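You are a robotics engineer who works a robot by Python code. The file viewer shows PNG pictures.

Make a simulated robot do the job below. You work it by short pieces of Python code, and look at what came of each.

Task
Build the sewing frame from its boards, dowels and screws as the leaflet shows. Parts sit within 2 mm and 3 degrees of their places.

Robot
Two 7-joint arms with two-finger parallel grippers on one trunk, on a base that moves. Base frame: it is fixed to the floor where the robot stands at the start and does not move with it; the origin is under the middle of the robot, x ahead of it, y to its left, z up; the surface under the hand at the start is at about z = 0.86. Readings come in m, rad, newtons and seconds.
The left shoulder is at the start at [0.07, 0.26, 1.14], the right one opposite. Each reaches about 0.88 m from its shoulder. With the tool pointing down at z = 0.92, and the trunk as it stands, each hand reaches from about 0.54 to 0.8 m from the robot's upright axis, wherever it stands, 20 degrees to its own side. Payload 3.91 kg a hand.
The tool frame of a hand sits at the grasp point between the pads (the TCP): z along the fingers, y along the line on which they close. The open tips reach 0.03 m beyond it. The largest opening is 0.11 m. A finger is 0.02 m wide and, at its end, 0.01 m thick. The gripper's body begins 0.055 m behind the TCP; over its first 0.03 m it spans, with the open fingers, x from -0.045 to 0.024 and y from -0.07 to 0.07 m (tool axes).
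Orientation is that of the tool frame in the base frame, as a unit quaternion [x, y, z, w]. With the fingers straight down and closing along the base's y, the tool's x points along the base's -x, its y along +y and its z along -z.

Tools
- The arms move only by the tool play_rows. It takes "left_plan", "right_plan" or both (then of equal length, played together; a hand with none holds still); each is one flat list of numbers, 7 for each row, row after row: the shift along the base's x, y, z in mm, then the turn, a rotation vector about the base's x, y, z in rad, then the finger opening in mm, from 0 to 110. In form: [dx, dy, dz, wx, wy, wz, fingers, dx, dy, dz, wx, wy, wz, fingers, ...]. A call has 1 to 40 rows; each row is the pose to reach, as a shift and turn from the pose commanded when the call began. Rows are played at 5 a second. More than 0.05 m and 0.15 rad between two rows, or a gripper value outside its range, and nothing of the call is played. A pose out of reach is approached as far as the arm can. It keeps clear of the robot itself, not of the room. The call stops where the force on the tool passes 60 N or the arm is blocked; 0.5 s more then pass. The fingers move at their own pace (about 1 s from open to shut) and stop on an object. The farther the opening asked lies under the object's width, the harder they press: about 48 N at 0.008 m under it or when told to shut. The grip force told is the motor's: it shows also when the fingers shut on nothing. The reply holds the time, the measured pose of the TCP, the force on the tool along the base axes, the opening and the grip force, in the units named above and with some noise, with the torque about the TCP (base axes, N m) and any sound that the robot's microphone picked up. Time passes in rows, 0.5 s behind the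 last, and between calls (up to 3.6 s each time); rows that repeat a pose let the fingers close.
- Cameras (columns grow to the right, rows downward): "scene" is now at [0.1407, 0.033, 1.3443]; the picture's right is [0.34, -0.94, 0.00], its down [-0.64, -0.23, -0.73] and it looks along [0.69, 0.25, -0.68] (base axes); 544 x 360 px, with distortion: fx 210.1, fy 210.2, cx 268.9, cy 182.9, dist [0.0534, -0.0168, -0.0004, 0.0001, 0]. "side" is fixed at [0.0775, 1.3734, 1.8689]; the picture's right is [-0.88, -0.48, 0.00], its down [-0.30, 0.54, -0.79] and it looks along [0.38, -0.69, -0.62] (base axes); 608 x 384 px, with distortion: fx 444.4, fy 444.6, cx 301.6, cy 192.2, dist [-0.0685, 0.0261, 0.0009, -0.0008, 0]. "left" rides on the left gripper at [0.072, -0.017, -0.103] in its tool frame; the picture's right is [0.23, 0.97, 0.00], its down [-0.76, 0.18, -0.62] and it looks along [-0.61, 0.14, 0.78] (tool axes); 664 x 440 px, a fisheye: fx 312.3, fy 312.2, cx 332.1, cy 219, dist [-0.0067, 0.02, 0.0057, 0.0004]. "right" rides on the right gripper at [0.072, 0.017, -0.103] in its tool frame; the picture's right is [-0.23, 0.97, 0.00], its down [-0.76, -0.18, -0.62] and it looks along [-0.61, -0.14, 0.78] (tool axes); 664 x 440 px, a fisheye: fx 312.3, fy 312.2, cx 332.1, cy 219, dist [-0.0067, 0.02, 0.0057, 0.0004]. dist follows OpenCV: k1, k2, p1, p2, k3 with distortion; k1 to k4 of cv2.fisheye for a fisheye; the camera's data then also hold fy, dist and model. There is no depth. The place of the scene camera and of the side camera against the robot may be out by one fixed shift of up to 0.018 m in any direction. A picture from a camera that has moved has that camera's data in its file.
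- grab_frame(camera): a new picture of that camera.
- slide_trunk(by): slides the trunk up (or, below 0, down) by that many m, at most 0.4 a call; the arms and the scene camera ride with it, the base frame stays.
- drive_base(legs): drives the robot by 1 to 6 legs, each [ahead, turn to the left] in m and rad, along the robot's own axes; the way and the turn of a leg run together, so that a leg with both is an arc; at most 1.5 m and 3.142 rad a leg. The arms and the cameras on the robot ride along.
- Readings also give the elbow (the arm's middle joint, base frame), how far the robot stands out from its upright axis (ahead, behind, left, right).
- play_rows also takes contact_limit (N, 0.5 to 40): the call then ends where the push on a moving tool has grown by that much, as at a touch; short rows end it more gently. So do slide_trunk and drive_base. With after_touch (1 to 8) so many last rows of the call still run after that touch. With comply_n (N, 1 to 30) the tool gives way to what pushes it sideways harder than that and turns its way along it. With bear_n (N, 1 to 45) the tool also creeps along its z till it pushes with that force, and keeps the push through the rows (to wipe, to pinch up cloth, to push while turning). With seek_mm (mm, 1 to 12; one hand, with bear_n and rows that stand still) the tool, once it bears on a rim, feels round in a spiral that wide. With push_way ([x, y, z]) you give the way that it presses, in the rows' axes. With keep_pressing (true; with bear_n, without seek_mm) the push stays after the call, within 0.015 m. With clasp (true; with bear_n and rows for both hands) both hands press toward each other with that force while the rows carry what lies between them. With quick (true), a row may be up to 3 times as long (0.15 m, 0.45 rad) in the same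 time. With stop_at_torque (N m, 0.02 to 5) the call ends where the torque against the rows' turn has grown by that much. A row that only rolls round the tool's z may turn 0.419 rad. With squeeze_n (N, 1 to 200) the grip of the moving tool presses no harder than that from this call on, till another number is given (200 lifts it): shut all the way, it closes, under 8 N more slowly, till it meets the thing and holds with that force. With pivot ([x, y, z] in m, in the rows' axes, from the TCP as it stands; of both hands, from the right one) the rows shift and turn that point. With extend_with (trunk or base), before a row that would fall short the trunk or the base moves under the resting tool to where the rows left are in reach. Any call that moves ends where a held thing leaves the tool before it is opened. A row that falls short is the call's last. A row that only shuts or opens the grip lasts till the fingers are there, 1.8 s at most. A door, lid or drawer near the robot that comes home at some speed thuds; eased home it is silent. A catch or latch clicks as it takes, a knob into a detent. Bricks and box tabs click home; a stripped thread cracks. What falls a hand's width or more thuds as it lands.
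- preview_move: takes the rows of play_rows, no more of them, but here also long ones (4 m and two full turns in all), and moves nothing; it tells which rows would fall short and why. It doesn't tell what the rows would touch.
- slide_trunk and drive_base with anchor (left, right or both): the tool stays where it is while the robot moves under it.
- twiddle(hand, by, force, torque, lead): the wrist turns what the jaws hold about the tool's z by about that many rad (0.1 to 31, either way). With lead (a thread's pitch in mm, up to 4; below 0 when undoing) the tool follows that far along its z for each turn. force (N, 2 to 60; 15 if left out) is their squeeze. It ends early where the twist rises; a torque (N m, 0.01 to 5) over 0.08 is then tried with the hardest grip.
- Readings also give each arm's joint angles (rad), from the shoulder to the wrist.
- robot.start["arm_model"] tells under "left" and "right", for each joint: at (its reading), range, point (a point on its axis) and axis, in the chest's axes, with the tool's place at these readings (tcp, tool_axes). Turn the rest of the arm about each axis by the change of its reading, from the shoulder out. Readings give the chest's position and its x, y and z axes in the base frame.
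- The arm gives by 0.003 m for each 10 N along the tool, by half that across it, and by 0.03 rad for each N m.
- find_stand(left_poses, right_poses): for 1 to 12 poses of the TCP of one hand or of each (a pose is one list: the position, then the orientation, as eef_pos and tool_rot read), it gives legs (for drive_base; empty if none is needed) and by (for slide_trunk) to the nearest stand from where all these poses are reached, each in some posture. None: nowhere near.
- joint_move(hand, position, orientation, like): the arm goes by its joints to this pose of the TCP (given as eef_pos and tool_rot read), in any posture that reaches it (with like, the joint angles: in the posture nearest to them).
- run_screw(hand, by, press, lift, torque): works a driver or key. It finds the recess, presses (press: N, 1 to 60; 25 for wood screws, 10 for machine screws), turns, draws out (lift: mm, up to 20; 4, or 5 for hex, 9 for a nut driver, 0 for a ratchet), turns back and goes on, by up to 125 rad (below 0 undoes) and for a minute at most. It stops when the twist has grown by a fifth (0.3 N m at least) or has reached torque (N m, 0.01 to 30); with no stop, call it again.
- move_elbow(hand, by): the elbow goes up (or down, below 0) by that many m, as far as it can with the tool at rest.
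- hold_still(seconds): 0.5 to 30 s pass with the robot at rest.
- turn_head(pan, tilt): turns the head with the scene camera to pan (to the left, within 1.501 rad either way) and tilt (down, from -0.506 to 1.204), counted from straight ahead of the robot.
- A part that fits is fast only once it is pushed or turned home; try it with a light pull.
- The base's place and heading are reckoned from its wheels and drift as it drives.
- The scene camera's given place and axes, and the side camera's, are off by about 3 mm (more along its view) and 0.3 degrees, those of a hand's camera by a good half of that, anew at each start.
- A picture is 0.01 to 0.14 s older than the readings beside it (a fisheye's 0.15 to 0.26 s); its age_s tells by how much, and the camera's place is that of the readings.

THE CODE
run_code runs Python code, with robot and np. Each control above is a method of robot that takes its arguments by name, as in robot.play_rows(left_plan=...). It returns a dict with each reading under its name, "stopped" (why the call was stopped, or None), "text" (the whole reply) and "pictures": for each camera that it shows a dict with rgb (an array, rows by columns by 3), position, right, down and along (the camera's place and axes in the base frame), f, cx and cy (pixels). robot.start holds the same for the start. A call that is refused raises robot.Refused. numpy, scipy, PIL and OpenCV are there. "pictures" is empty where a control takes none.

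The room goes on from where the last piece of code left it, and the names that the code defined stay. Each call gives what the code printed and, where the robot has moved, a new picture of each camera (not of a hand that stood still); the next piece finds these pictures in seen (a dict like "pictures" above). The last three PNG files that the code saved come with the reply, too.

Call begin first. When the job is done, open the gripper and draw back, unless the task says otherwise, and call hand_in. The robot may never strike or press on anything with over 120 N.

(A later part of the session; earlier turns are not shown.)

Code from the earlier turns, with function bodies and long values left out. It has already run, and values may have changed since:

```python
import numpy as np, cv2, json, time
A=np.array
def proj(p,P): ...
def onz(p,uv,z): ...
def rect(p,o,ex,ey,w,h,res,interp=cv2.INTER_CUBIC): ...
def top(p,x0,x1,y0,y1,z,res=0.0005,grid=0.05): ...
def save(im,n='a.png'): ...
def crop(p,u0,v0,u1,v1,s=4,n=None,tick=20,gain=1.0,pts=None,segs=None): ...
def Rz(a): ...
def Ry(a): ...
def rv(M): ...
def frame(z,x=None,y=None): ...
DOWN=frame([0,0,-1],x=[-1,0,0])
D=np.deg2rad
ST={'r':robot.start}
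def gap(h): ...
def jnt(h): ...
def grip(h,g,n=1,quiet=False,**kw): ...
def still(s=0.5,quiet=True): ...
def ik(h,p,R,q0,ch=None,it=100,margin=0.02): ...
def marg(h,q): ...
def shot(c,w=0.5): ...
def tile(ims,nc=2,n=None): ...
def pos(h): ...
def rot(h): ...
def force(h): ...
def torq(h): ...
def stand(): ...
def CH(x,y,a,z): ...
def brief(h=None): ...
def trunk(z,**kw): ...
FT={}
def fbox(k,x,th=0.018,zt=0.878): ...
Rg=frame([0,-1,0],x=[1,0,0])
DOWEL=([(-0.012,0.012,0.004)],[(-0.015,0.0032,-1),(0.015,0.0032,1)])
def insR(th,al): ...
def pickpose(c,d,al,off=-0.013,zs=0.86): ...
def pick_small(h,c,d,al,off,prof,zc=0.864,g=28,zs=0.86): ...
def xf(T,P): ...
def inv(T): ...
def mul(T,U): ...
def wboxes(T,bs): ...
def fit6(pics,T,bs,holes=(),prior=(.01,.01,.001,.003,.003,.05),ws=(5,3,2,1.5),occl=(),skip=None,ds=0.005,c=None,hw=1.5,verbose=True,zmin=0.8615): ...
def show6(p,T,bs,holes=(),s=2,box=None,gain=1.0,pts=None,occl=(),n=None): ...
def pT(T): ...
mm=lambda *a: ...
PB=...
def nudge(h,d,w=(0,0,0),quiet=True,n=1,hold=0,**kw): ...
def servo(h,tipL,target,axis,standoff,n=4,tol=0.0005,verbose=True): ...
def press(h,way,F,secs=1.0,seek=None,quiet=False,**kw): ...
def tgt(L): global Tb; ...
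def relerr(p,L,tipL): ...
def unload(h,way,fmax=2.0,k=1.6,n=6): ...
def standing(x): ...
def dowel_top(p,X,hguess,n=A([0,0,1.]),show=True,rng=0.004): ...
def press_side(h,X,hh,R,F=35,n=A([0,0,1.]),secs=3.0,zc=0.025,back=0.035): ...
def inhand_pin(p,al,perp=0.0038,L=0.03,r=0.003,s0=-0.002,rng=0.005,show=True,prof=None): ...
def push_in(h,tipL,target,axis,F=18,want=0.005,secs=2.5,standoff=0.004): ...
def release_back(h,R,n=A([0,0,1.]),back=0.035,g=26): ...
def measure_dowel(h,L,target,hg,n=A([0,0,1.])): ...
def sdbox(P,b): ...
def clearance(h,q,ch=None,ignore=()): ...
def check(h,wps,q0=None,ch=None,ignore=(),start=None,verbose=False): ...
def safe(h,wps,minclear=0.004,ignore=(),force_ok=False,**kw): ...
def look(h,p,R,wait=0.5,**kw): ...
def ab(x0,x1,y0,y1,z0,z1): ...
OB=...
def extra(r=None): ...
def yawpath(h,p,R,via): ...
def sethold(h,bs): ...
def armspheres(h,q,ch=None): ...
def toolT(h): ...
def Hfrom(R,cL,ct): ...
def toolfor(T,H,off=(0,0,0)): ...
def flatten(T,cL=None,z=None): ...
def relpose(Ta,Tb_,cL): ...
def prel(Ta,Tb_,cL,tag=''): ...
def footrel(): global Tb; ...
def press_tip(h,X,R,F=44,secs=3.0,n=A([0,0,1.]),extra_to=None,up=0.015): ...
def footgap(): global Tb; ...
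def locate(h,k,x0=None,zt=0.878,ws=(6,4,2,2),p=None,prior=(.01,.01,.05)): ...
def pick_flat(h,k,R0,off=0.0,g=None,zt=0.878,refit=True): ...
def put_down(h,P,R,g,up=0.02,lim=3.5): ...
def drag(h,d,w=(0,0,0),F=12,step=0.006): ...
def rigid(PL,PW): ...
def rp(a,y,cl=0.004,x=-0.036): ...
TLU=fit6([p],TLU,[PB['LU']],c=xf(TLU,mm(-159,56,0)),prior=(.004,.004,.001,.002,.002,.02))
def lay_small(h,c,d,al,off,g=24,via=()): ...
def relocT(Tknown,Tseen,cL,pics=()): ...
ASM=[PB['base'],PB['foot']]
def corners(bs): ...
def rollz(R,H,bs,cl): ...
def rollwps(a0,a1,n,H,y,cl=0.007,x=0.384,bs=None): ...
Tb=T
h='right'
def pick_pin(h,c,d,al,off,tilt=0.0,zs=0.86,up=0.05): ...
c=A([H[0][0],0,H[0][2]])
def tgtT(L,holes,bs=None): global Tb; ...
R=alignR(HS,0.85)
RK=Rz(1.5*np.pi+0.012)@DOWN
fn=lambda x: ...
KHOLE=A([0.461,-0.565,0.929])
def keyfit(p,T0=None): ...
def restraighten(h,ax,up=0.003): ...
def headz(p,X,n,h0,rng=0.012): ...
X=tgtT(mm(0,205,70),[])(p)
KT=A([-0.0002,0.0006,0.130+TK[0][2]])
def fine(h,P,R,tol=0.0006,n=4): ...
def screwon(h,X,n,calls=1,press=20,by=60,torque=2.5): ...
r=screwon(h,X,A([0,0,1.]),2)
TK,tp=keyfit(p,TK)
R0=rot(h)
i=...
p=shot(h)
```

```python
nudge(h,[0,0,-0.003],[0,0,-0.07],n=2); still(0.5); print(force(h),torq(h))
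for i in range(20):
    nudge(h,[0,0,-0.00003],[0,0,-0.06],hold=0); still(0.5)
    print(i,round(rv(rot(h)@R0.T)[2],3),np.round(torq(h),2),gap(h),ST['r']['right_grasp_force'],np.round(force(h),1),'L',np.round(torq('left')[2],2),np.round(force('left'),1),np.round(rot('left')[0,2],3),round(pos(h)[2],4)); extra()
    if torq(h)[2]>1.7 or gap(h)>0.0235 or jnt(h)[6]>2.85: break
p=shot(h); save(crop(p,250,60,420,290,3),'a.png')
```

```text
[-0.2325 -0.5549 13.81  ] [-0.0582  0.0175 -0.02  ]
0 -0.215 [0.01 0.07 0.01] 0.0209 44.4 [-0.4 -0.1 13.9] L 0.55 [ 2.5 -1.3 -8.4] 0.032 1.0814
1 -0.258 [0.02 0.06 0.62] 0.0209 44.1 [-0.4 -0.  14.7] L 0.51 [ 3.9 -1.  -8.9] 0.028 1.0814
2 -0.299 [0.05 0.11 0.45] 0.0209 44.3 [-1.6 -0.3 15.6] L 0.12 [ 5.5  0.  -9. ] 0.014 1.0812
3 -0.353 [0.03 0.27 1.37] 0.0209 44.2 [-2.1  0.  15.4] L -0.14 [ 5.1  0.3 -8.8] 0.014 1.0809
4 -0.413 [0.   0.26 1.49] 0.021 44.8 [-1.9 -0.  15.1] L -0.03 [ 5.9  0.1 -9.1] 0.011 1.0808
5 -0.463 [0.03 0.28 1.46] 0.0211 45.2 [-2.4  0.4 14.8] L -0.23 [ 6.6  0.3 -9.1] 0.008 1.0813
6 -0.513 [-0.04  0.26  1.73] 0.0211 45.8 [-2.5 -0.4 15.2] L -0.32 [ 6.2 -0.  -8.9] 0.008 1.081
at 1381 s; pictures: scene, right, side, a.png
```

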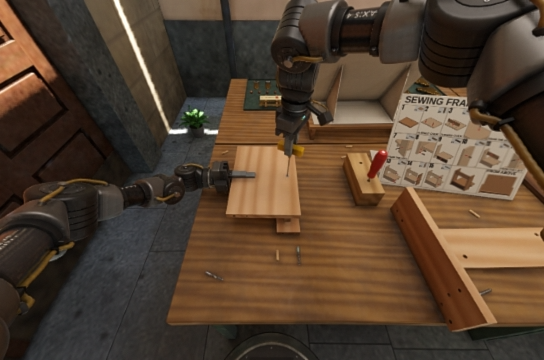

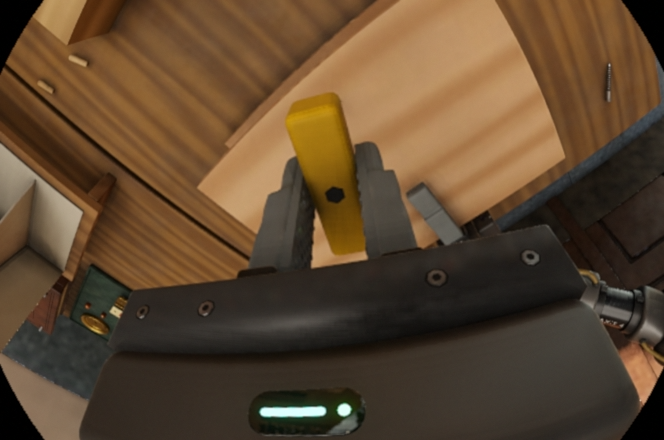

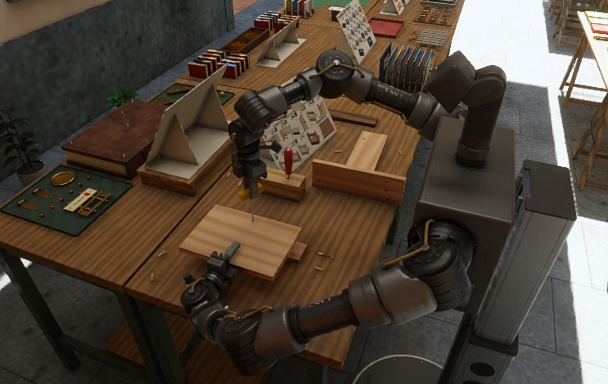

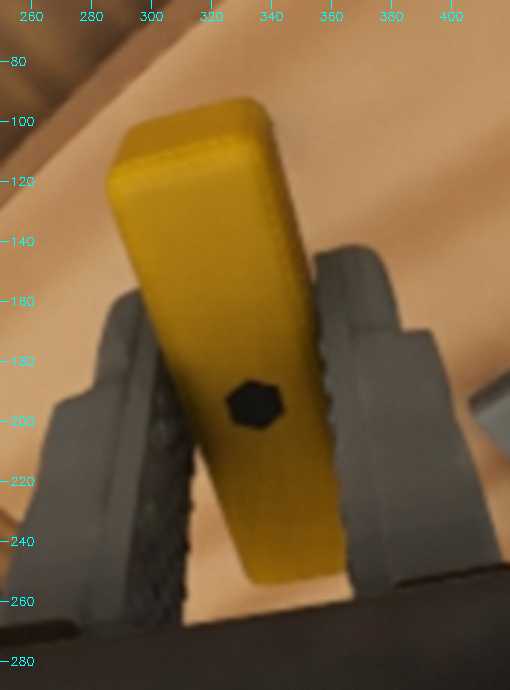

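```python
def untwist(h,ax):
    for i in range(6):
        still(0.5); t=-torq(h)@ax
        if t<0.15: break
        nudge(h,[0,0,0],-ax*max(0.015,t*0.035))
    print('untwisted',np.round(torq(h),2))
untwist(h,A([0,0,-1.])); unload(h,[0,0,-1]); r=nudge(h,[0,0,0.02],n=6,contact_limit=8); print(r['stopped']); brief()
p=look(h,A([0.32,-0.33,1.11]),Rz(np.pi*0.55)@DOWN,ignore=('screw',)); X=tgtT(mm(0,205,70),[])(p); hz=headz(p,X,Tb[1][:,2],0.0,0.006); print(X,hz)
uv=proj(p,X+A([0,0,hz[0]])); crop(p,uv[0]-20,uv[1]-20,uv[0]+20,uv[1]+20,14,'a.png',tick=10,pts=[proj(p,X)]);
```

```text
untwisted [0.11 0.23 0.04]
None
left p [ 0.3771 -0.1649  0.939 ] z [ 0.015 -1.    -0.006] x [ 1.     0.015 -0.001] gap 0.0182 48.1 F [ 0.1 -0.8 -7. ] T [ 0.35 -0.04  0.08] j [ 1.09  0.49 -1.81  1.06  0.38  0.96 -0.28]
right p [ 0.3803 -0.3014  1.0995] z [ 0.011  0.001 -1.   ] x [-0.466 -0.885 -0.006] gap 0.021 44.7 F [ 0.1  0.6 -0.7] T [-0.01 -0.01 -0.01] j [ 1.97 -0.04 -2.05  1.15 -1.27  0.56  1.66]
fit n [181] med 0.15 in 0.95 d [1.3 1.4 0.6] [ 0.25 -0.09  0.23]
[ 0.3811 -0.2986  0.9486] (np.float64(0.000299999999999993), np.float32(68.64337))
at 1390 s; pictures: scene, right, side, a.png
```

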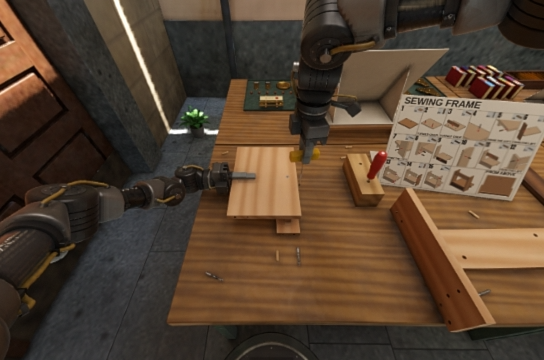

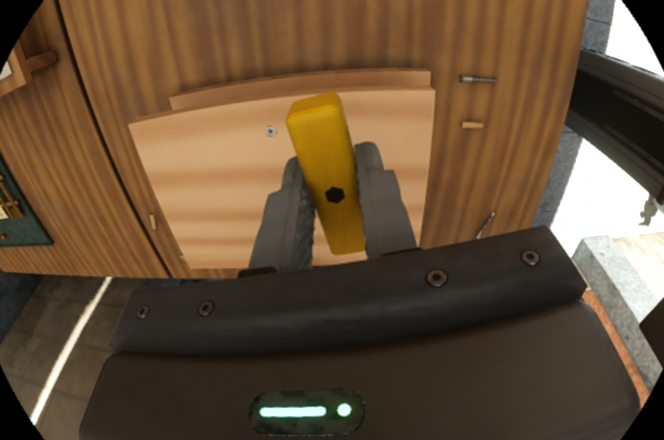

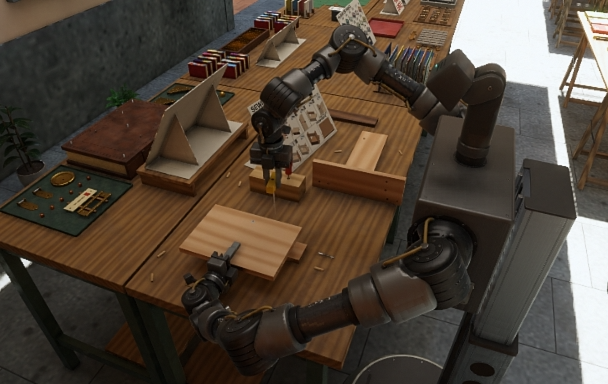

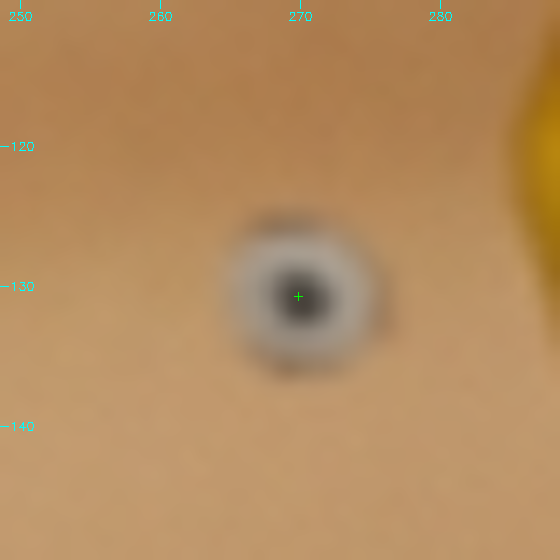

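```python
OB.pop('screw',None)
src='''
def key_back(h,R,KH,via=()):
    P=KH-R@KT
    safe(h,list(via)+[(P+A([0,0,0.03]),R)],quiet=True); fine(h,P+A([0,0,0.008]),R)
    r=nudge(h,[0,0,-0.03],n=10,contact_limit=3)
    if r['stopped']: brief(h); raise Exception('key met something')
    r=nudge(h,[0,0,-0.05],n=16,contact_limit=3); print('key down: tip z',round(xf(toolT(h),KT)[2],4),bool(r['stopped']),np.round(force(h),1))
    grip(h,40,2,quiet=True); sethold(h,None); nudge(h,[0,0,0.06],n=4)
'''
exec(src); open('lib23.py','w').write(src)
key_back(h,RK,KHOLE,via=[(A([0.36,-0.38,1.14]),Rz(np.pi)@DOWN),(A([0.45,-0.48,1.14]),Rz(1.4*np.pi)@DOWN)])
OB['key']=[ab(0.446,0.472,-0.604,-0.526,0.93,0.997)]
p=shot(h); print(onz(p,proj(p,A([0.461,-0.565,0.997])),0.997)); save(top(p,0.43,0.49,-0.62,-0.51,0.9965,0.0002,0.01),'b.png')
```

```text
key down: tip z 0.8662 True [0.1 0.8 0. ]
[ 0.461 -0.565  0.997]
at 1407 s; pictures: scene, right, side, b.png
```

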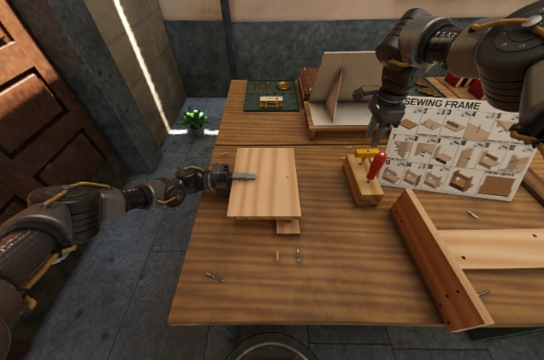

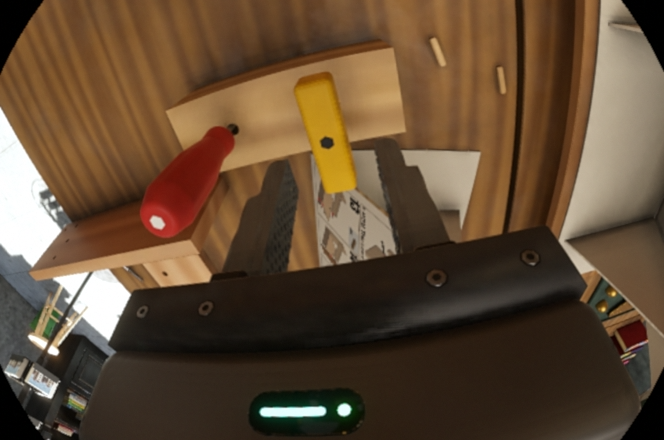

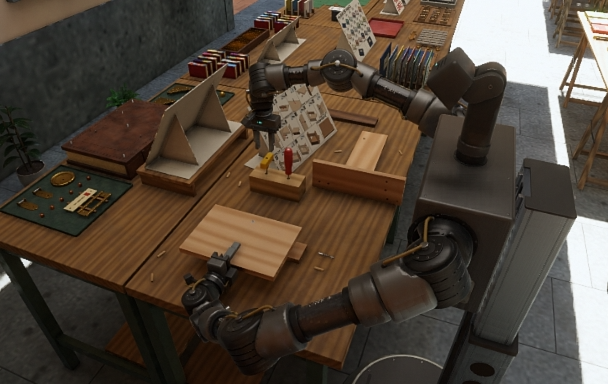

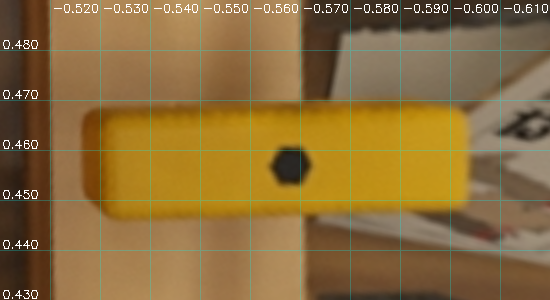

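```python
safe('right',[(A([0.40,-0.50,1.10]),Rz(1.35*np.pi)@DOWN),(A([0.28,-0.48,1.08]),Rz(np.pi)@DOWN)],quiet=True)
HB=mul(inv(toolT('left')),Tb); print(pT(HB))
OB.pop('base'); OB.pop('foot'); OB.pop('lhand'); sethold('left',None)
safe('left',[(pos('left')+A([0,0,0.035]),Rg)],step=0.01,quiet=True)
safe('left',[(A([0.377,-0.02,0.985]),Rg)],step=0.02,quiet=True); brief('left')
def upOB(T,keys):
    for k in keys: OB[k]=wboxes(T,[PB[k]])
Tb=mul(toolT('left'),HB); upOB(Tb,('base','foot'))
h='right'
p=look(h,A([0.20,-0.36,0.99]),Rz(np.pi*0.5)@DOWN); p,x=locate(h,'bar',p=p)
p=look(h,A([0.20,-0.36,0.99]),Rz(0.25)@DOWN)
c,R,hs=fbox('bar',x); e0=c-R[:,0]*0.15
save(rect(p,e0+R[:,1]*0.045+A([0,0,0.015]),-R[:,1],[0,0,-1],0.09,0.03,0.0001),'a.png')
```

```text
(elbow [ 0.16 -0.68  1.41] model [ 0.17 -0.69  1.36] [(5, 0.01)] )
o [ 0.0052 -0.0616 -0.0714] X [-0.9999 -0.0029 -0.014 ] Y [-0.0141  0.005   0.9999] Z [-0.0028  1.     -0.005 ]
left p [ 0.3782 -0.0198  0.9855] z [-0.003 -1.    -0.001] x [ 1.    -0.003  0.   ] gap 0.0182 48.0 F [ 0.2 -0.1 -9.1] T [0.77 0.02 0.  ] j [ 1.12  0.71 -1.72  1.03  0.35  1.24 -0.22]
n [191] med 0.08 in 0.98
bar [ 0.3648 -0.2975  0.0045]
Traceback (most recent call last):
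  File "code145", line 11, in <module>
    p=look(h,A([0.20,-0.36,0.99]),Rz(0.25)@DOWN)
Exception: right hand would fall short: row 1 (row 1: joint 5, 7 at its end (1 is at the shoulder); short by 0.001 m and 0.087 rad; the last pose is in reach with the trunk moved by 0.1 m; with extend_with the robot looks for a place from which the rows are in reach)
at 1418 s; pictures: scene, right, left, side
```

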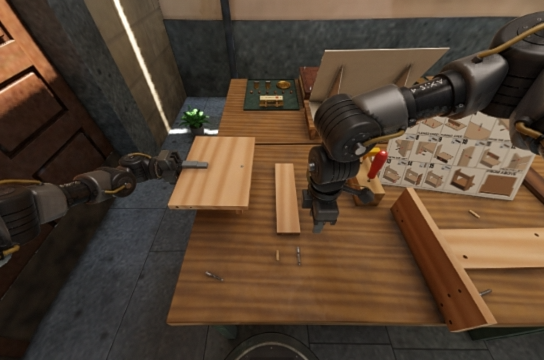

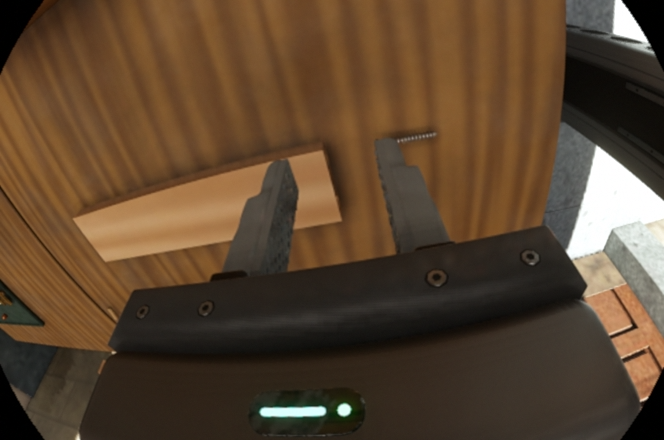

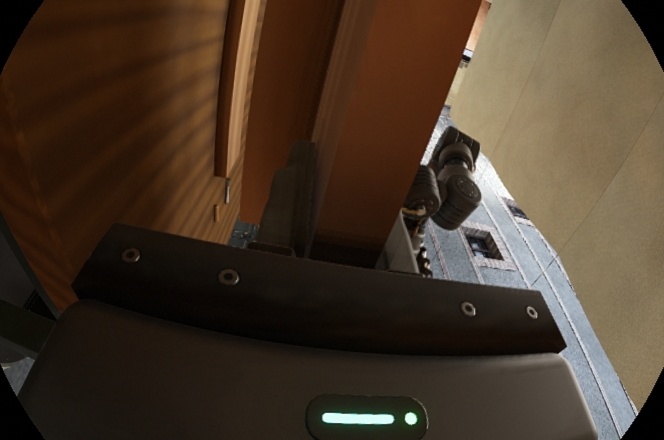

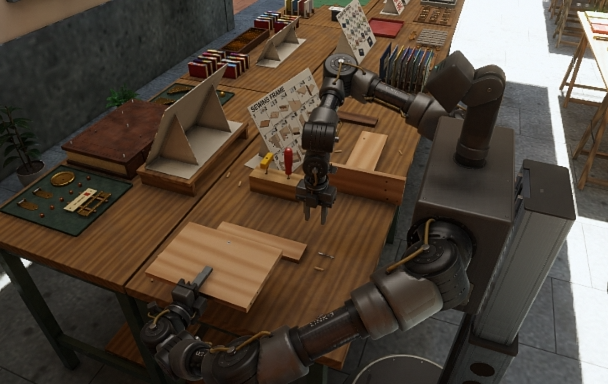

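```python
p=look(h,A([0.19,-0.33,0.93]),Rz(0.7)@DOWN,g=70)
c,R,hs=fbox('bar',FT['bar']); e0=c-R[:,0]*0.15
save(crop(rect(p,e0+R[:,1]*0.045+A([0,0,0.015]),-R[:,1],[0,0,-1],0.09,0.03,0.0001),0,0,900,300,1,tick=100,gain=1.6),'a.png')
```

```text
at 1421 s; pictures: scene, right, side, a.png
```

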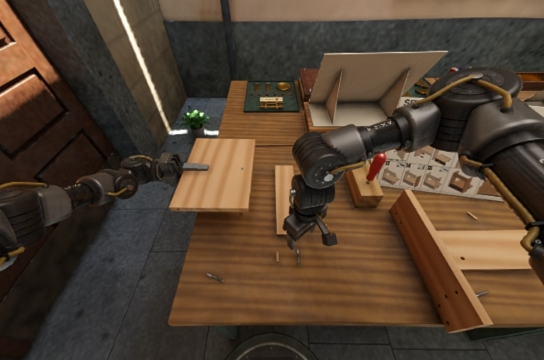

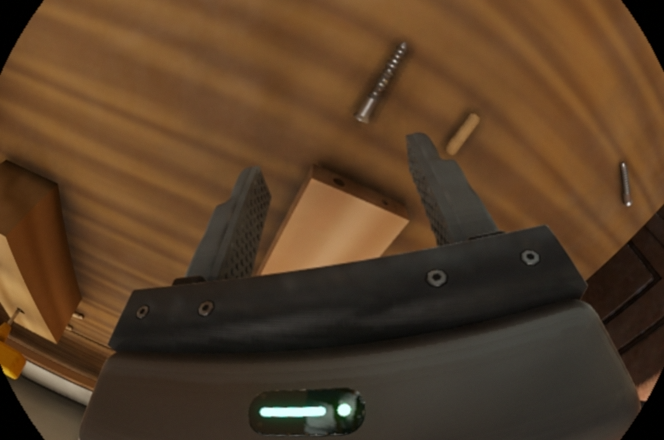

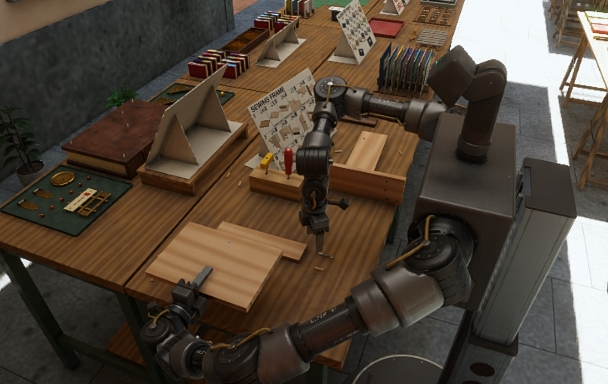

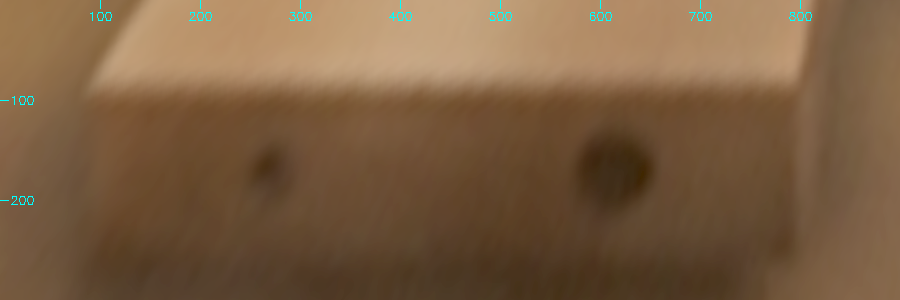

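```python
RD=Rz(np.pi)@DOWN
safe(h,[(A([0.21,-0.36,1.02]),Rz(np.pi*0.55)@DOWN),(A([0.30,-0.34,1.02]),RD)],quiet=True)
Hbar=pick_flat(h,'bar',RD,refit=True)
Tn=(A([0.365,-0.445,0.869]),np.eye(3)); P,R=toolfor(Tn,Hbar); print(P,R[:,0])
put_down(h,P,R,92); nudge(h,[0,0,0.09],n=5); FT['bar']=A([0.365,-0.445,0.]); p,x=locate(h,'bar')
```

```text
n [110] med 0.19 in 1.00
bar [ 0.3648 -0.2984  0.0034]
gap 0.0694
load [ 0.1  0.2 -2.7] [ 0.02  0.02 -0.04]
[ 0.3652 -0.445   0.8917] [1.     0.0011 0.0041]
down at [-0.1  0.7  0.6] [-0.2  0.8 -1.9]
n [126] med 0.05 in 1.00
bar [ 0.3665 -0.4452  0.0037]
at 1442 s; pictures: scene, right, side
```

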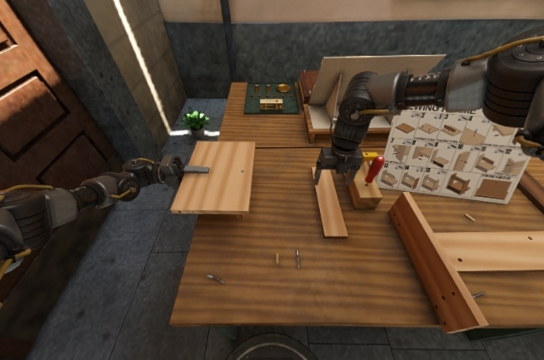

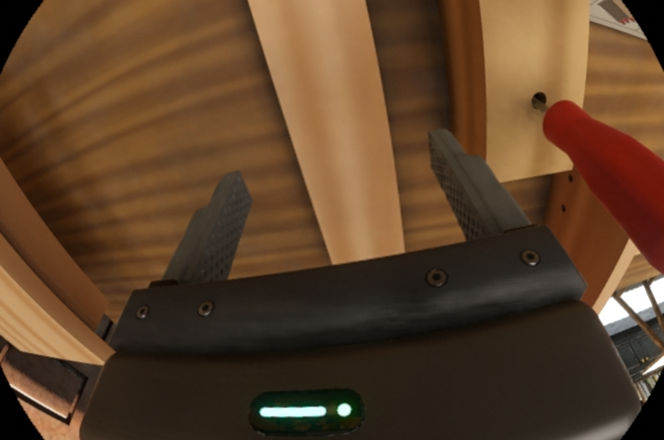

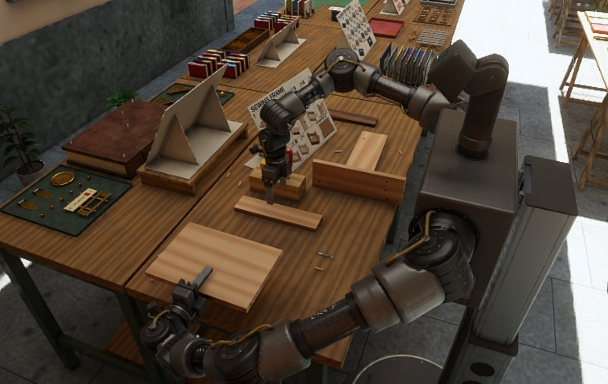

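```python
RLU_=A([[0,0,-1],[0,-1,0],[-1,0,0.]])   # columns X,Y,Z of the product when left edge is up
def Tup(x0,yf): return (A([x0,yf,1.01])-RLU_@mm(0,26,61),RLU_)
be=D(45)
# tool in product frame for holding LU
zt=A([0,-np.cos(be),-np.sin(be)]); xt=A([0,np.sin(be),-np.cos(be)]); RtL=frame(zt,x=xt)
PtL=mm(-159,53.7,61)-zt*0.062; print(PtL)
GL=(PtL,RtL)
OBs=dict(OB)
def best(h,P,R,ch,q0s,ign=()):
    out=None
    for q0 in q0s:
        q,e=ik(h,P,R,q0,ch); c=clearance(h,q,ch,ign); sc=(e<1e-3,marg(h,q).min())
        if out is None or sc>out[0]: out=(sc,q,e,c)
    return '%s e%.3f m%.2f elb %.2f cl %.3f %s %s'%(np.round(out[1],2),out[2],out[0][1],out[3][1][2],*out[3][0])
print('LU pick',mul(TLU,GL))
for z in (1.26,1.34,1.42):
    ch=CH(*stand()[:3],z); print('trunk',z)
    print('  LUpick',best('right',*mul(TLU,GL),ch,[[1.8,0.6,-2.2,1.9,-1,0.3,j] for j in(-2,0,2)],('LU',)))
    for x0,yf in((0.30,-0.18),(0.36,-0.18)):
        Tu=Tup(x0,yf); upOB(Tu,('base','foot')); print(' x0',x0)
        print('  left',best('left',A([x0,yf-0.036,1.01]),Ry(-np.pi/2)@Rg,ch,[[1.2,0.6,-1.7,1.2,0.3,1,-1.8]],('base','foot')))
        for th in (0.8,1.2):
            R=insR(th,D(22)); print('  dowel',th,best('right',xf(Tu,mm(-165,53.7,61))-R@A([0,0,0.03]),R,ch,[[1.3,0.7,-1.9,1.9,0.2,-0.4,-1.8]]))
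        print('  LU',best('right',*mul(Tu,GL),ch,[[1.3,0.7,-1.9,1.9,0.2,-0.4,j] for j in(-0.3,2.5,-2.9)]))
        for a in (np.pi,np.pi/2): print('  key',best('right',xf(Tu,mm(-168-29-136-6,89.7,61)),Rz(a)@DOWN,ch,[[2.1,0,-2.2,1.3,-1.1,0.7,0]]))
OB=OBs; OB.update(OBs)
```

```text
[-0.159   0.0975  0.1048]
LU pick (array([ 0.0861, -0.6532,  0.9573]), array([[-0.7074, -0.0234, -0.7064],
       [-0.0166,  0.9997, -0.0165],
       [ 0.7066,  0.    , -0.7076]]))
trunk 1.26
  LUpick [ 1.82  0.78 -2.42  1.9  -1.36  0.62  2.43] e0.000 m0.10 elb 1.31 cl 0.079 forearm red
 x0 0.3
  left [ 1.22  0.62 -1.86  1.6   0.28  0.59 -1.93] e0.000 m0.70 elb 1.14 cl 0.075 forearm table
  dowel 0.8 [ 1.95  0.4  -1.88  2.27 -0.5  -0.82 -0.79] e0.000 m0.24 elb 1.39 cl 0.023 body base
  dowel 1.2 [ 1.79  0.59 -1.79  2.11 -0.26 -0.25 -1.35] e0.000 m0.41 elb 1.33 cl 0.005 body base
  LU [ 1.06  0.55 -1.48  2.39  0.46 -0.93 -0.77] e0.000 m0.12 elb 1.10 cl 0.031 camera base
  key [ 2.55 -0.32 -2.42  1.   -1.2   1.38 -0.43] e0.000 m0.09 elb 1.54 cl 0.244 body base
  key [ 2.52 -0.36 -2.45  0.91 -1.37  1.41  0.96] e0.000 m0.04 elb 1.53 cl 0.244 body base
 x0 0.36
  left [ 1.21  0.52 -1.8   1.34  0.27  0.75 -1.86] e0.000 m0.77 elb 1.13 cl 0.075 forearm table
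  dowel 0.8 [ 1.83  0.45 -1.78  2.08 -0.45 -0.66 -1.01] e0.000 m0.44 elb 1.34 cl 0.023 body base
  dowel 1.2 [ 1.76  0.55 -1.77  1.89 -0.25 -0.08 -1.41] e0.000 m0.62 elb 1.32 cl 0.005 body base
  LU [ 1.56  0.52 -2.05  2.2   0.71 -0.8  -0.41] e0.000 m0.32 elb 1.24 cl 0.031 camera base
  key [ 2.43 -0.38 -2.55  0.79 -1.22  1.42 -0.53] e0.026 m0.02 elb 1.50 cl 0.232 body base
  key [ 2.43 -0.38 -2.55  0.79 -1.22  1.42  1.04] e0.026 m0.02 elb 1.50 cl 0.232 body base
trunk 1.34
  LUpick [ 1.62  0.72 -2.43  1.74 -1.25  0.54  2.4 ] e0.000 m0.13 elb 1.33 cl 0.079 forearm red
 x0 0.3
  left [ 1.08  0.53 -1.88  1.39  0.35  0.71 -2.  ] e0.000 m0.69 elb 1.17 cl 0.075 forearm table
  dowel 0.8 [ 1.64  0.44 -1.87  2.24 -0.25 -0.94 -1.22] e0.000 m0.27 elb 1.35 cl 0.023 body base
  dowel 1.2 [ 1.61  0.58 -1.85  2.08 -0.13 -0.3  -1.56] e0.000 m0.44 elb 1.34 cl 0.005 body base
  LU [ 1.18  0.49 -2.02  2.28  1.03 -0.71 -0.97] e0.000 m0.24 elb 1.20 cl 0.031 camera base
  key [ 2.41 -0.16 -2.14  1.25 -1.18  1.   -0.2 ] e0.000 m0.24 elb 1.60 cl 0.244 body base
  key [ 2.32 -0.16 -1.98  1.15 -1.45  0.88  1.21] e0.000 m0.02 elb 1.58 cl 0.244 body base
 x0 0.36
  left [ 1.07  0.43 -1.79  1.11  0.32  0.88 -1.92] e0.000 m0.77 elb 1.16 cl 0.075 forearm table
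  dowel 0.8 [ 1.6   0.46 -1.81  2.05 -0.24 -0.75 -1.31] e0.000 m0.46 elb 1.34 cl 0.023 body base
  dowel 1.2 [ 1.6   0.54 -1.83  1.86 -0.14 -0.12 -1.57] e0.000 m0.65 elb 1.34 cl 0.005 body base
  LU [ 1.15  0.56 -1.78  2.1   0.64 -0.63 -0.67] e0.000 m0.42 elb 1.20 cl 0.031 camera base
  key [ 2.33 -0.33 -2.46  0.89 -1.13  1.25 -0.4 ] e0.000 m0.07 elb 1.56 cl 0.244 body base
  key [ 2.28 -0.38 -2.48  0.75 -1.33  1.28  0.96] e0.000 m0.02 elb 1.55 cl 0.244 body base
trunk 1.42
  LUpick [ 1.35  0.68 -2.27  1.49 -1.3   0.44  2.28] e0.000 m0.17 elb 1.33 cl 0.079 forearm red
 x0 0.3
  left [ 0.92  0.42 -1.85  1.1   0.39  0.87 -2.03] e0.000 m0.72 elb 1.20 cl 0.075 forearm table
  dowel 0.8 [ 1.32  0.48 -1.87  2.15  0.13 -0.92 -1.75] e0.000 m0.36 elb 1.33 cl 0.023 body base
  dowel 1.2 [ 1.43  0.56 -1.91  1.99  0.01 -0.29 -1.75] e0.000 m0.52 elb 1.36 cl 0.005 body base
  LU [ 0.9   0.53 -1.85  2.11  0.87 -0.5  -0.98] e0.000 m0.41 elb 1.20 cl 0.031 camera base
  key [ 2.26 -0.1  -2.07  1.41 -1.11  0.77 -0.05] e0.000 m0.30 elb 1.65 cl 0.244 body base
  key [ 2.12 -0.07 -1.82  1.31 -1.44  0.6   1.36] e0.000 m0.02 elb 1.61 cl 0.244 body base
 x0 0.36
  left [ 0.91  0.26 -1.73  0.72  0.35  1.1  -1.96] e0.000 m0.67 elb 1.19 cl 0.075 forearm table
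  dowel 0.8 [ 1.38  0.46 -1.85  1.97  0.02 -0.74 -1.63] e0.000 m0.55 elb 1.35 cl 0.023 body base
  dowel 1.2 [ 1.45  0.52 -1.89  1.78 -0.02 -0.12 -1.72] e0.000 m0.67 elb 1.37 cl 0.005 body base
  LU [ 1.01  0.52 -1.84  1.94  0.74 -0.46 -0.74] e0.000 m0.58 elb 1.23 cl 0.031 camera base
  key [ 2.21 -0.23 -2.27  1.08 -1.1   0.94 -0.26] e0.000 m0.17 elb 1.62 cl 0.244 body base
  key [ 2.11 -0.23 -2.06  0.9  -1.45  0.78  1.06] e0.000 m0.02 elb 1.59 cl 0.244 body base
at 1442 s; pictures: none, as the robot has not moved
```

```python
Tb=mul(toolT('left'),HB); upOB(Tb,('base','foot')); brief('left')
P,R=pickpose(A([0.149,-0.264,0.864]),A([-1,0,0.]),D(22),-0.013)
safe(h,[(A([0.25,-0.42,1.02]),RD),(P+A([0,-0.06,0.10]),R),(P+A([0,0,0.05]),R)],g=28,quiet=True)
H,im=pick_small(h,A([0.149,-0.264,0.864]),A([-1,0,0.]),D(22),-0.013,DOWEL); print(H)
p=shot(h); HD,im2=inhand_pin(p,D(22)); print(HD); tile([im,im2],2,'a.png');
```

```text
left p [ 0.3796 -0.0201  0.9829] z [-0.003 -1.    -0.001] x [ 1.    -0.003  0.   ] gap 0.0182 48.1 F [ 0.1  0.3 -9.6] T [ 0.74 -0.   -0.01] j [ 1.08  0.68 -1.71  0.97  0.35  1.28 -0.24]
n [46] med 0.46 in 0.61
refit [ 0.1493 -0.2631  3.1438]
touch [ 0.  -0.6 -0.6] True [ 0.2 -0.4  0.4]
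gap 0.0065 [-0.  -0.1  0.2]
(array([-0.0039,  0.0001,  0.0314]), array([-0.9284, -0.0038,  0.3716]))
end at s=-2.3 y=0.1 score 15
(array([-0.0032,  0.0001,  0.0312]), array([-0.9272,  0.    ,  0.3746]))
at 1454 s; pictures: scene, right, side, a.png
```

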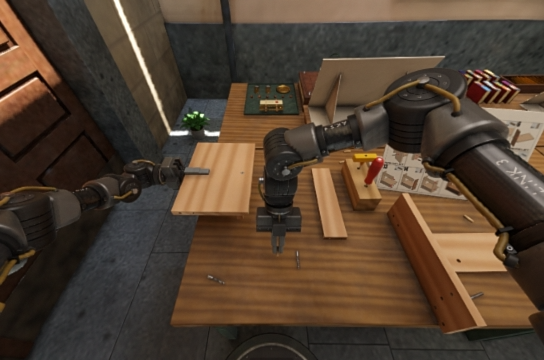

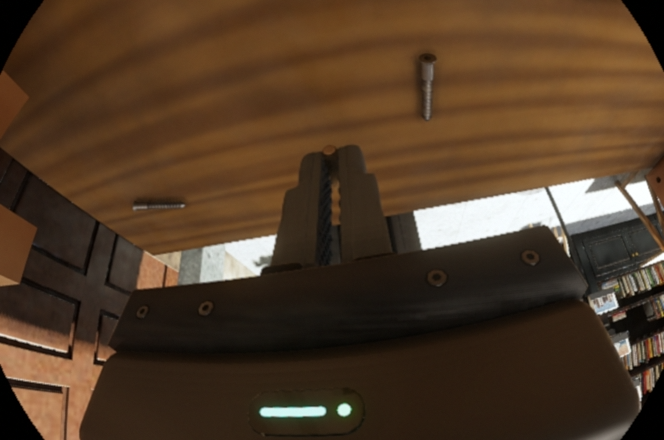

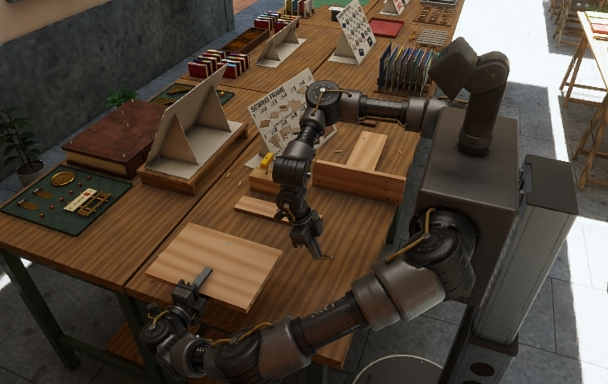

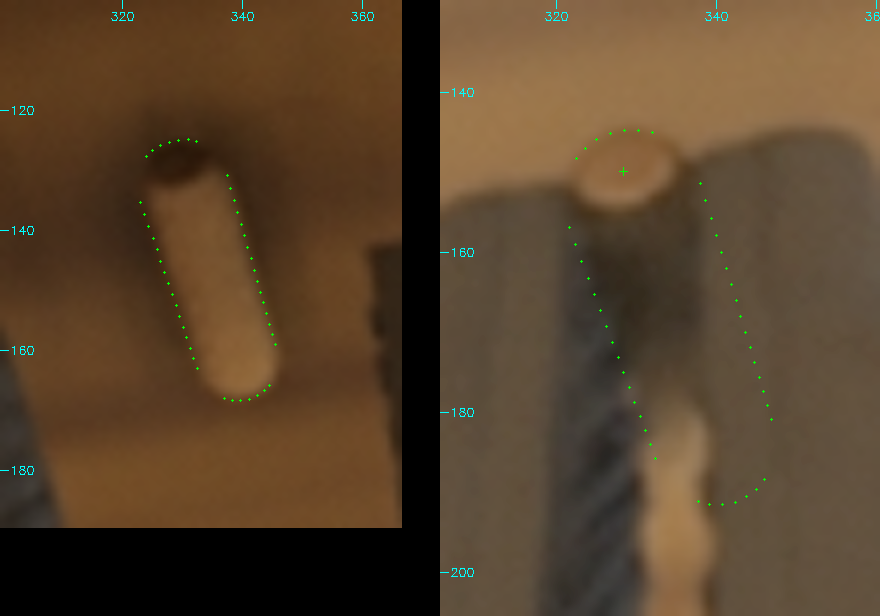

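```python
safe('right',[(A([0.15,-0.40,1.02]),rot('right')),(A([0.20,-0.55,1.22]),Rz(np.pi+0.6)@DOWN)],quiet=True)
OB.pop('base'); OB.pop('foot'); h='left'
HB0=Hfrom(Rg.T@A([[-1,0,0],[0,-1,0],[0,0,1.]]),mm(0,62,61),np.zeros(3)); print(pT(HB0),pT(HB))
safe(h,[(A([0.33,-0.214,0.985]),Rg)],step=0.02,quiet=True)
w=[(A([0.33-0.02*i/15,-0.214,max(0.985,rollz(Ry(a)@Rg,HB,ASM,0.008))]),Ry(a)@Rg) for i,a in enumerate(np.linspace(0,-np.pi/2,16))]
safe(h,w[1:10],rstep=0.06,step=0.012,quiet=True); still(0.5); brief(h)
safe(h,w[10:],rstep=0.05,step=0.012,quiet=True); still(0.5); brief(h)
```

```text
o [ 0.    -0.061 -0.062] X [-1.  0.  0.] Y [0. 0. 1.] Z [0. 1. 0.] o [ 0.0052 -0.0616 -0.0714] X [-0.9999 -0.0029 -0.014 ] Y [-0.0141  0.005   0.9999] Z [-0.0028  1.     -0.005 ]
left p [ 0.3189 -0.2135  1.0066] z [-0.004 -1.     0.007] x [0.587 0.004 0.81 ] gap 0.0182 48.2 F [ 0.  -0.2 -9.5] T [0.71 0.07 0.  ] j [ 1.26  0.52 -2.09  1.42  0.57  0.66 -1.16]
left p [ 0.3096 -0.2131  1.0165] z [ 0.001 -1.    -0.004] x [-0.    -0.004  1.   ] gap 0.0182 48.1 F [ 0.2 -0.1 -9.7] T [0.72 0.03 0.  ] j [ 1.33  0.52 -2.2   1.49  0.66  0.59 -1.76]
at 1470 s; pictures: scene, right, left, side
```

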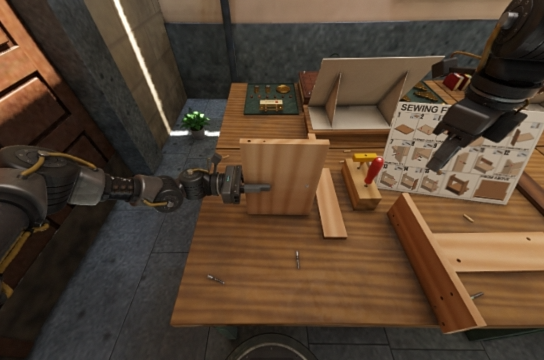

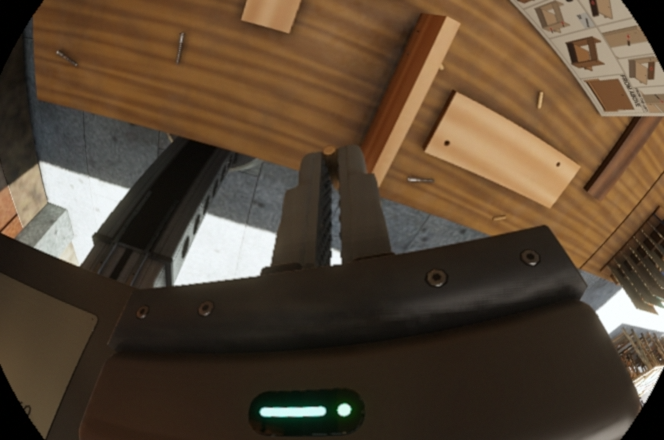

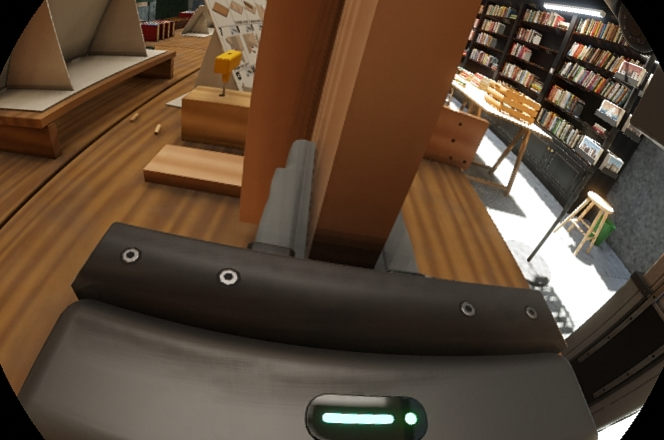

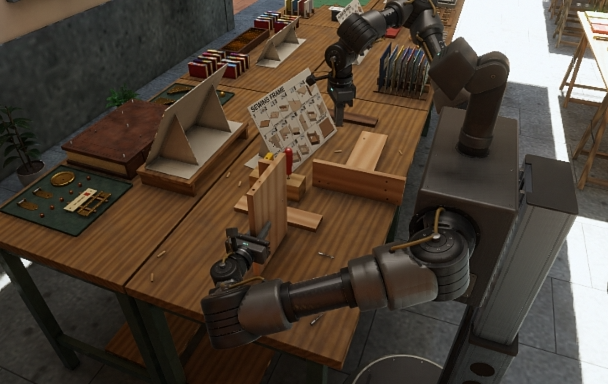

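```python
trunk(1.40,anchor='left'); brief(h)
Tu=Tup(0.31,-0.17); Pn,Rn=toolfor(Tu,HB); print(Pn,Rn[:,2])
def relax(h,Fz=0.0,n=8,kT=0.03,kF=0.00035,lat=True,verbose=True):
    """let the wrist find the pose where the load is only Fz and no torque"""
    for i in range(n):
        still(0.6); f=force(h)-A([0,0,Fz]); t=torq(h)
        if not lat: f[:2]=0; t=t*A([1,1,0])
        if np.linalg.norm(f)<1.3 and np.linalg.norm(t)<0.1: break
        nudge(h,np.clip(f*kF,-0.003,0.003),np.clip(t*kT*0.7,-0.02,0.02),n=2)
    if verbose: brief(h)
fine(h,Pn+A([0,0,0.006]),Rn,n=2); nudge(h,[0,0,-0.007],n=5); still(0.5); brief(h)
relax(h,Fz=1.0)
Tb=mul(toolT(h),HB); print(pT(Tb)); upOB(Tb,('base','foot'))
```

```text
stand [-0.2257 -0.2515  0.0062  1.3476] None
  >> right hand out of reach, approached as far as the arm can: row 1
left p [ 0.309  -0.2137  1.0158] z [ 0.003 -1.    -0.002] x [-0.    -0.002  1.   ] gap 0.0182 48.1 F [-0.5 -0.1 -8.6] T [ 0.7   0.07 -0.02] j [ 1.19  0.45 -2.19  1.3   0.72  0.67 -1.75]
[ 0.3097 -0.2157  1.006 ] [ 0.005  -0.9999  0.014 ]
left p [ 0.3084 -0.2151  1.005 ] z [ 0.014 -1.     0.019] x [0.004 0.019 1.   ] gap 0.0182 48.0 F [ 0.4  0.3 -6.6] T [ 0.87  0.01 -0.01] j [ 1.15  0.44 -2.17  1.26  0.74  0.69 -1.75]
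left p [ 0.3127 -0.2149  1.0052] z [ 0.015 -0.999  0.032] x [-0.002  0.032  0.999] gap 0.0177 47.7 F [1.8 2.1 2.7] T [-0.59 -0.04  0.16] j [ 1.13  0.43 -2.14  1.23  0.75  0.71 -1.74]
o [ 0.3732 -0.1425  1.0082] X [ 0.0049 -0.0181 -0.9998] Y [ 0.0097 -0.9998  0.0181] Z [-0.9999 -0.0097 -0.0047]
at 1486 s; pictures: scene, right, left, side
```

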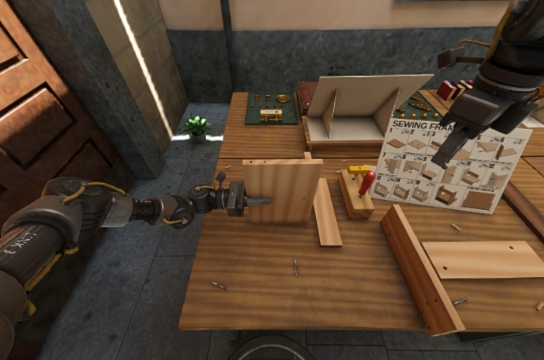

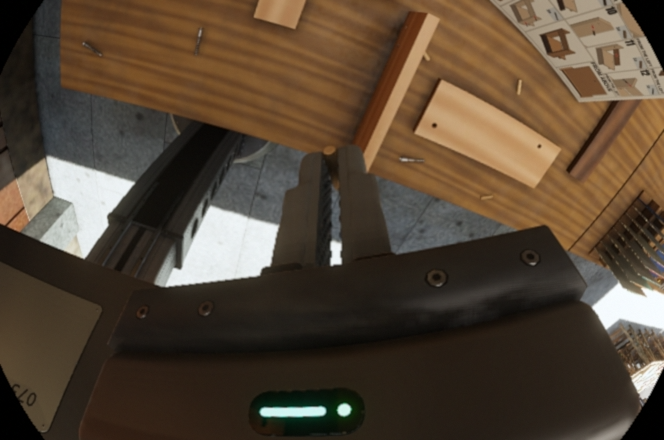

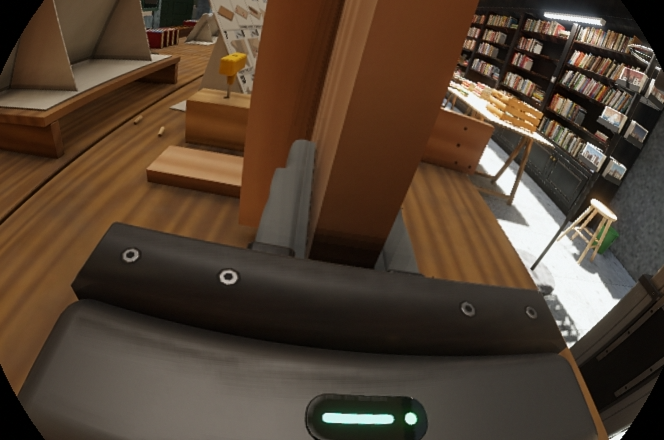

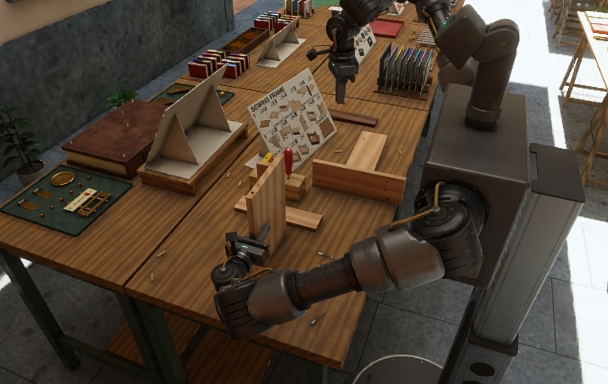

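```python
grip(h,23,2); still(0.5)
Tb=flatten(Tb,mm(150,131,61),0.86)
p=shot(h); T=fit6([p],Tb,ASM,c=pos(h),prior=(.002,.002,.0005,.003,.01,.02)); print(pT(T))
Pg=xf(T,mm(0,71,61)); Pg[2]=1.008; Rq=frame(T[1][:,1]*A([1,1,0]),x=[0,0,1]); print(Pg-pos(h))
fine(h,Pg,Rq,n=3); grip(h,0,2); still(0.5); brief(h)
p=shot(h); T=fit6([p],T,ASM,c=pos(h),prior=(.002,.002,.0005,.003,.01,.02)); print(pT(T)); Tb=T; upOB(Tb,('base','foot')); show6(p,T,ASM,n='a.png');
```

```text
left p [ 0.3146 -0.2151  1.0044] z [ 0.014 -1.    -0.007] x [ 0.001 -0.007  1.   ] gap 0.0231 0.0 F [ 0.2  0.1 -0.1] T [ 0.01 -0.    0.02] j [ 1.16  0.44 -2.17  1.25  0.72  0.68 -1.75]
fit n [76] med 0.11 in 1.00 d [ 0.1  0.7 -0. ] [-0.01 -0.03  0.21]
o [ 0.3738 -0.1443  1.01  ] X [ 0.0006 -0.0002 -1.    ] Y [ 0.0134 -0.9999  0.0002] Z [-0.9999 -0.0134 -0.0005]
[-0.0007 -0.0012  0.0037]
left p [ 0.3145 -0.2157  1.0081] z [ 0.014 -1.     0.001] x [0.001 0.001 1.   ] gap 0.0179 48.2 F [-0.1  0.1  0.1] T [-0.04  0.02 -0.01] j [ 1.16  0.44 -2.17  1.26  0.72  0.68 -1.75]
left p [ 0.3146 -0.2157  1.0081] z [ 0.013 -1.     0.002] x [0.    0.002 1.   ] gap 0.0179 47.7 F [0.3 0.2 0.9] T [ 0.81  0.15 -0.06] j [ 1.16  0.44 -2.16  1.25  0.72  0.68 -1.75]
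fit n [80] med 0.09 in 0.99 d [ 1.2  0.7 -0. ] [0.01 0.12 0.11]
o [ 0.3749 -0.1435  1.0099] X [-0.0016 -0.     -1.    ] Y [ 0.0154 -0.9999 -0.    ] Z [-0.9999 -0.0154  0.0016]
at 1493 s; pictures: scene, left, side, a.png
```

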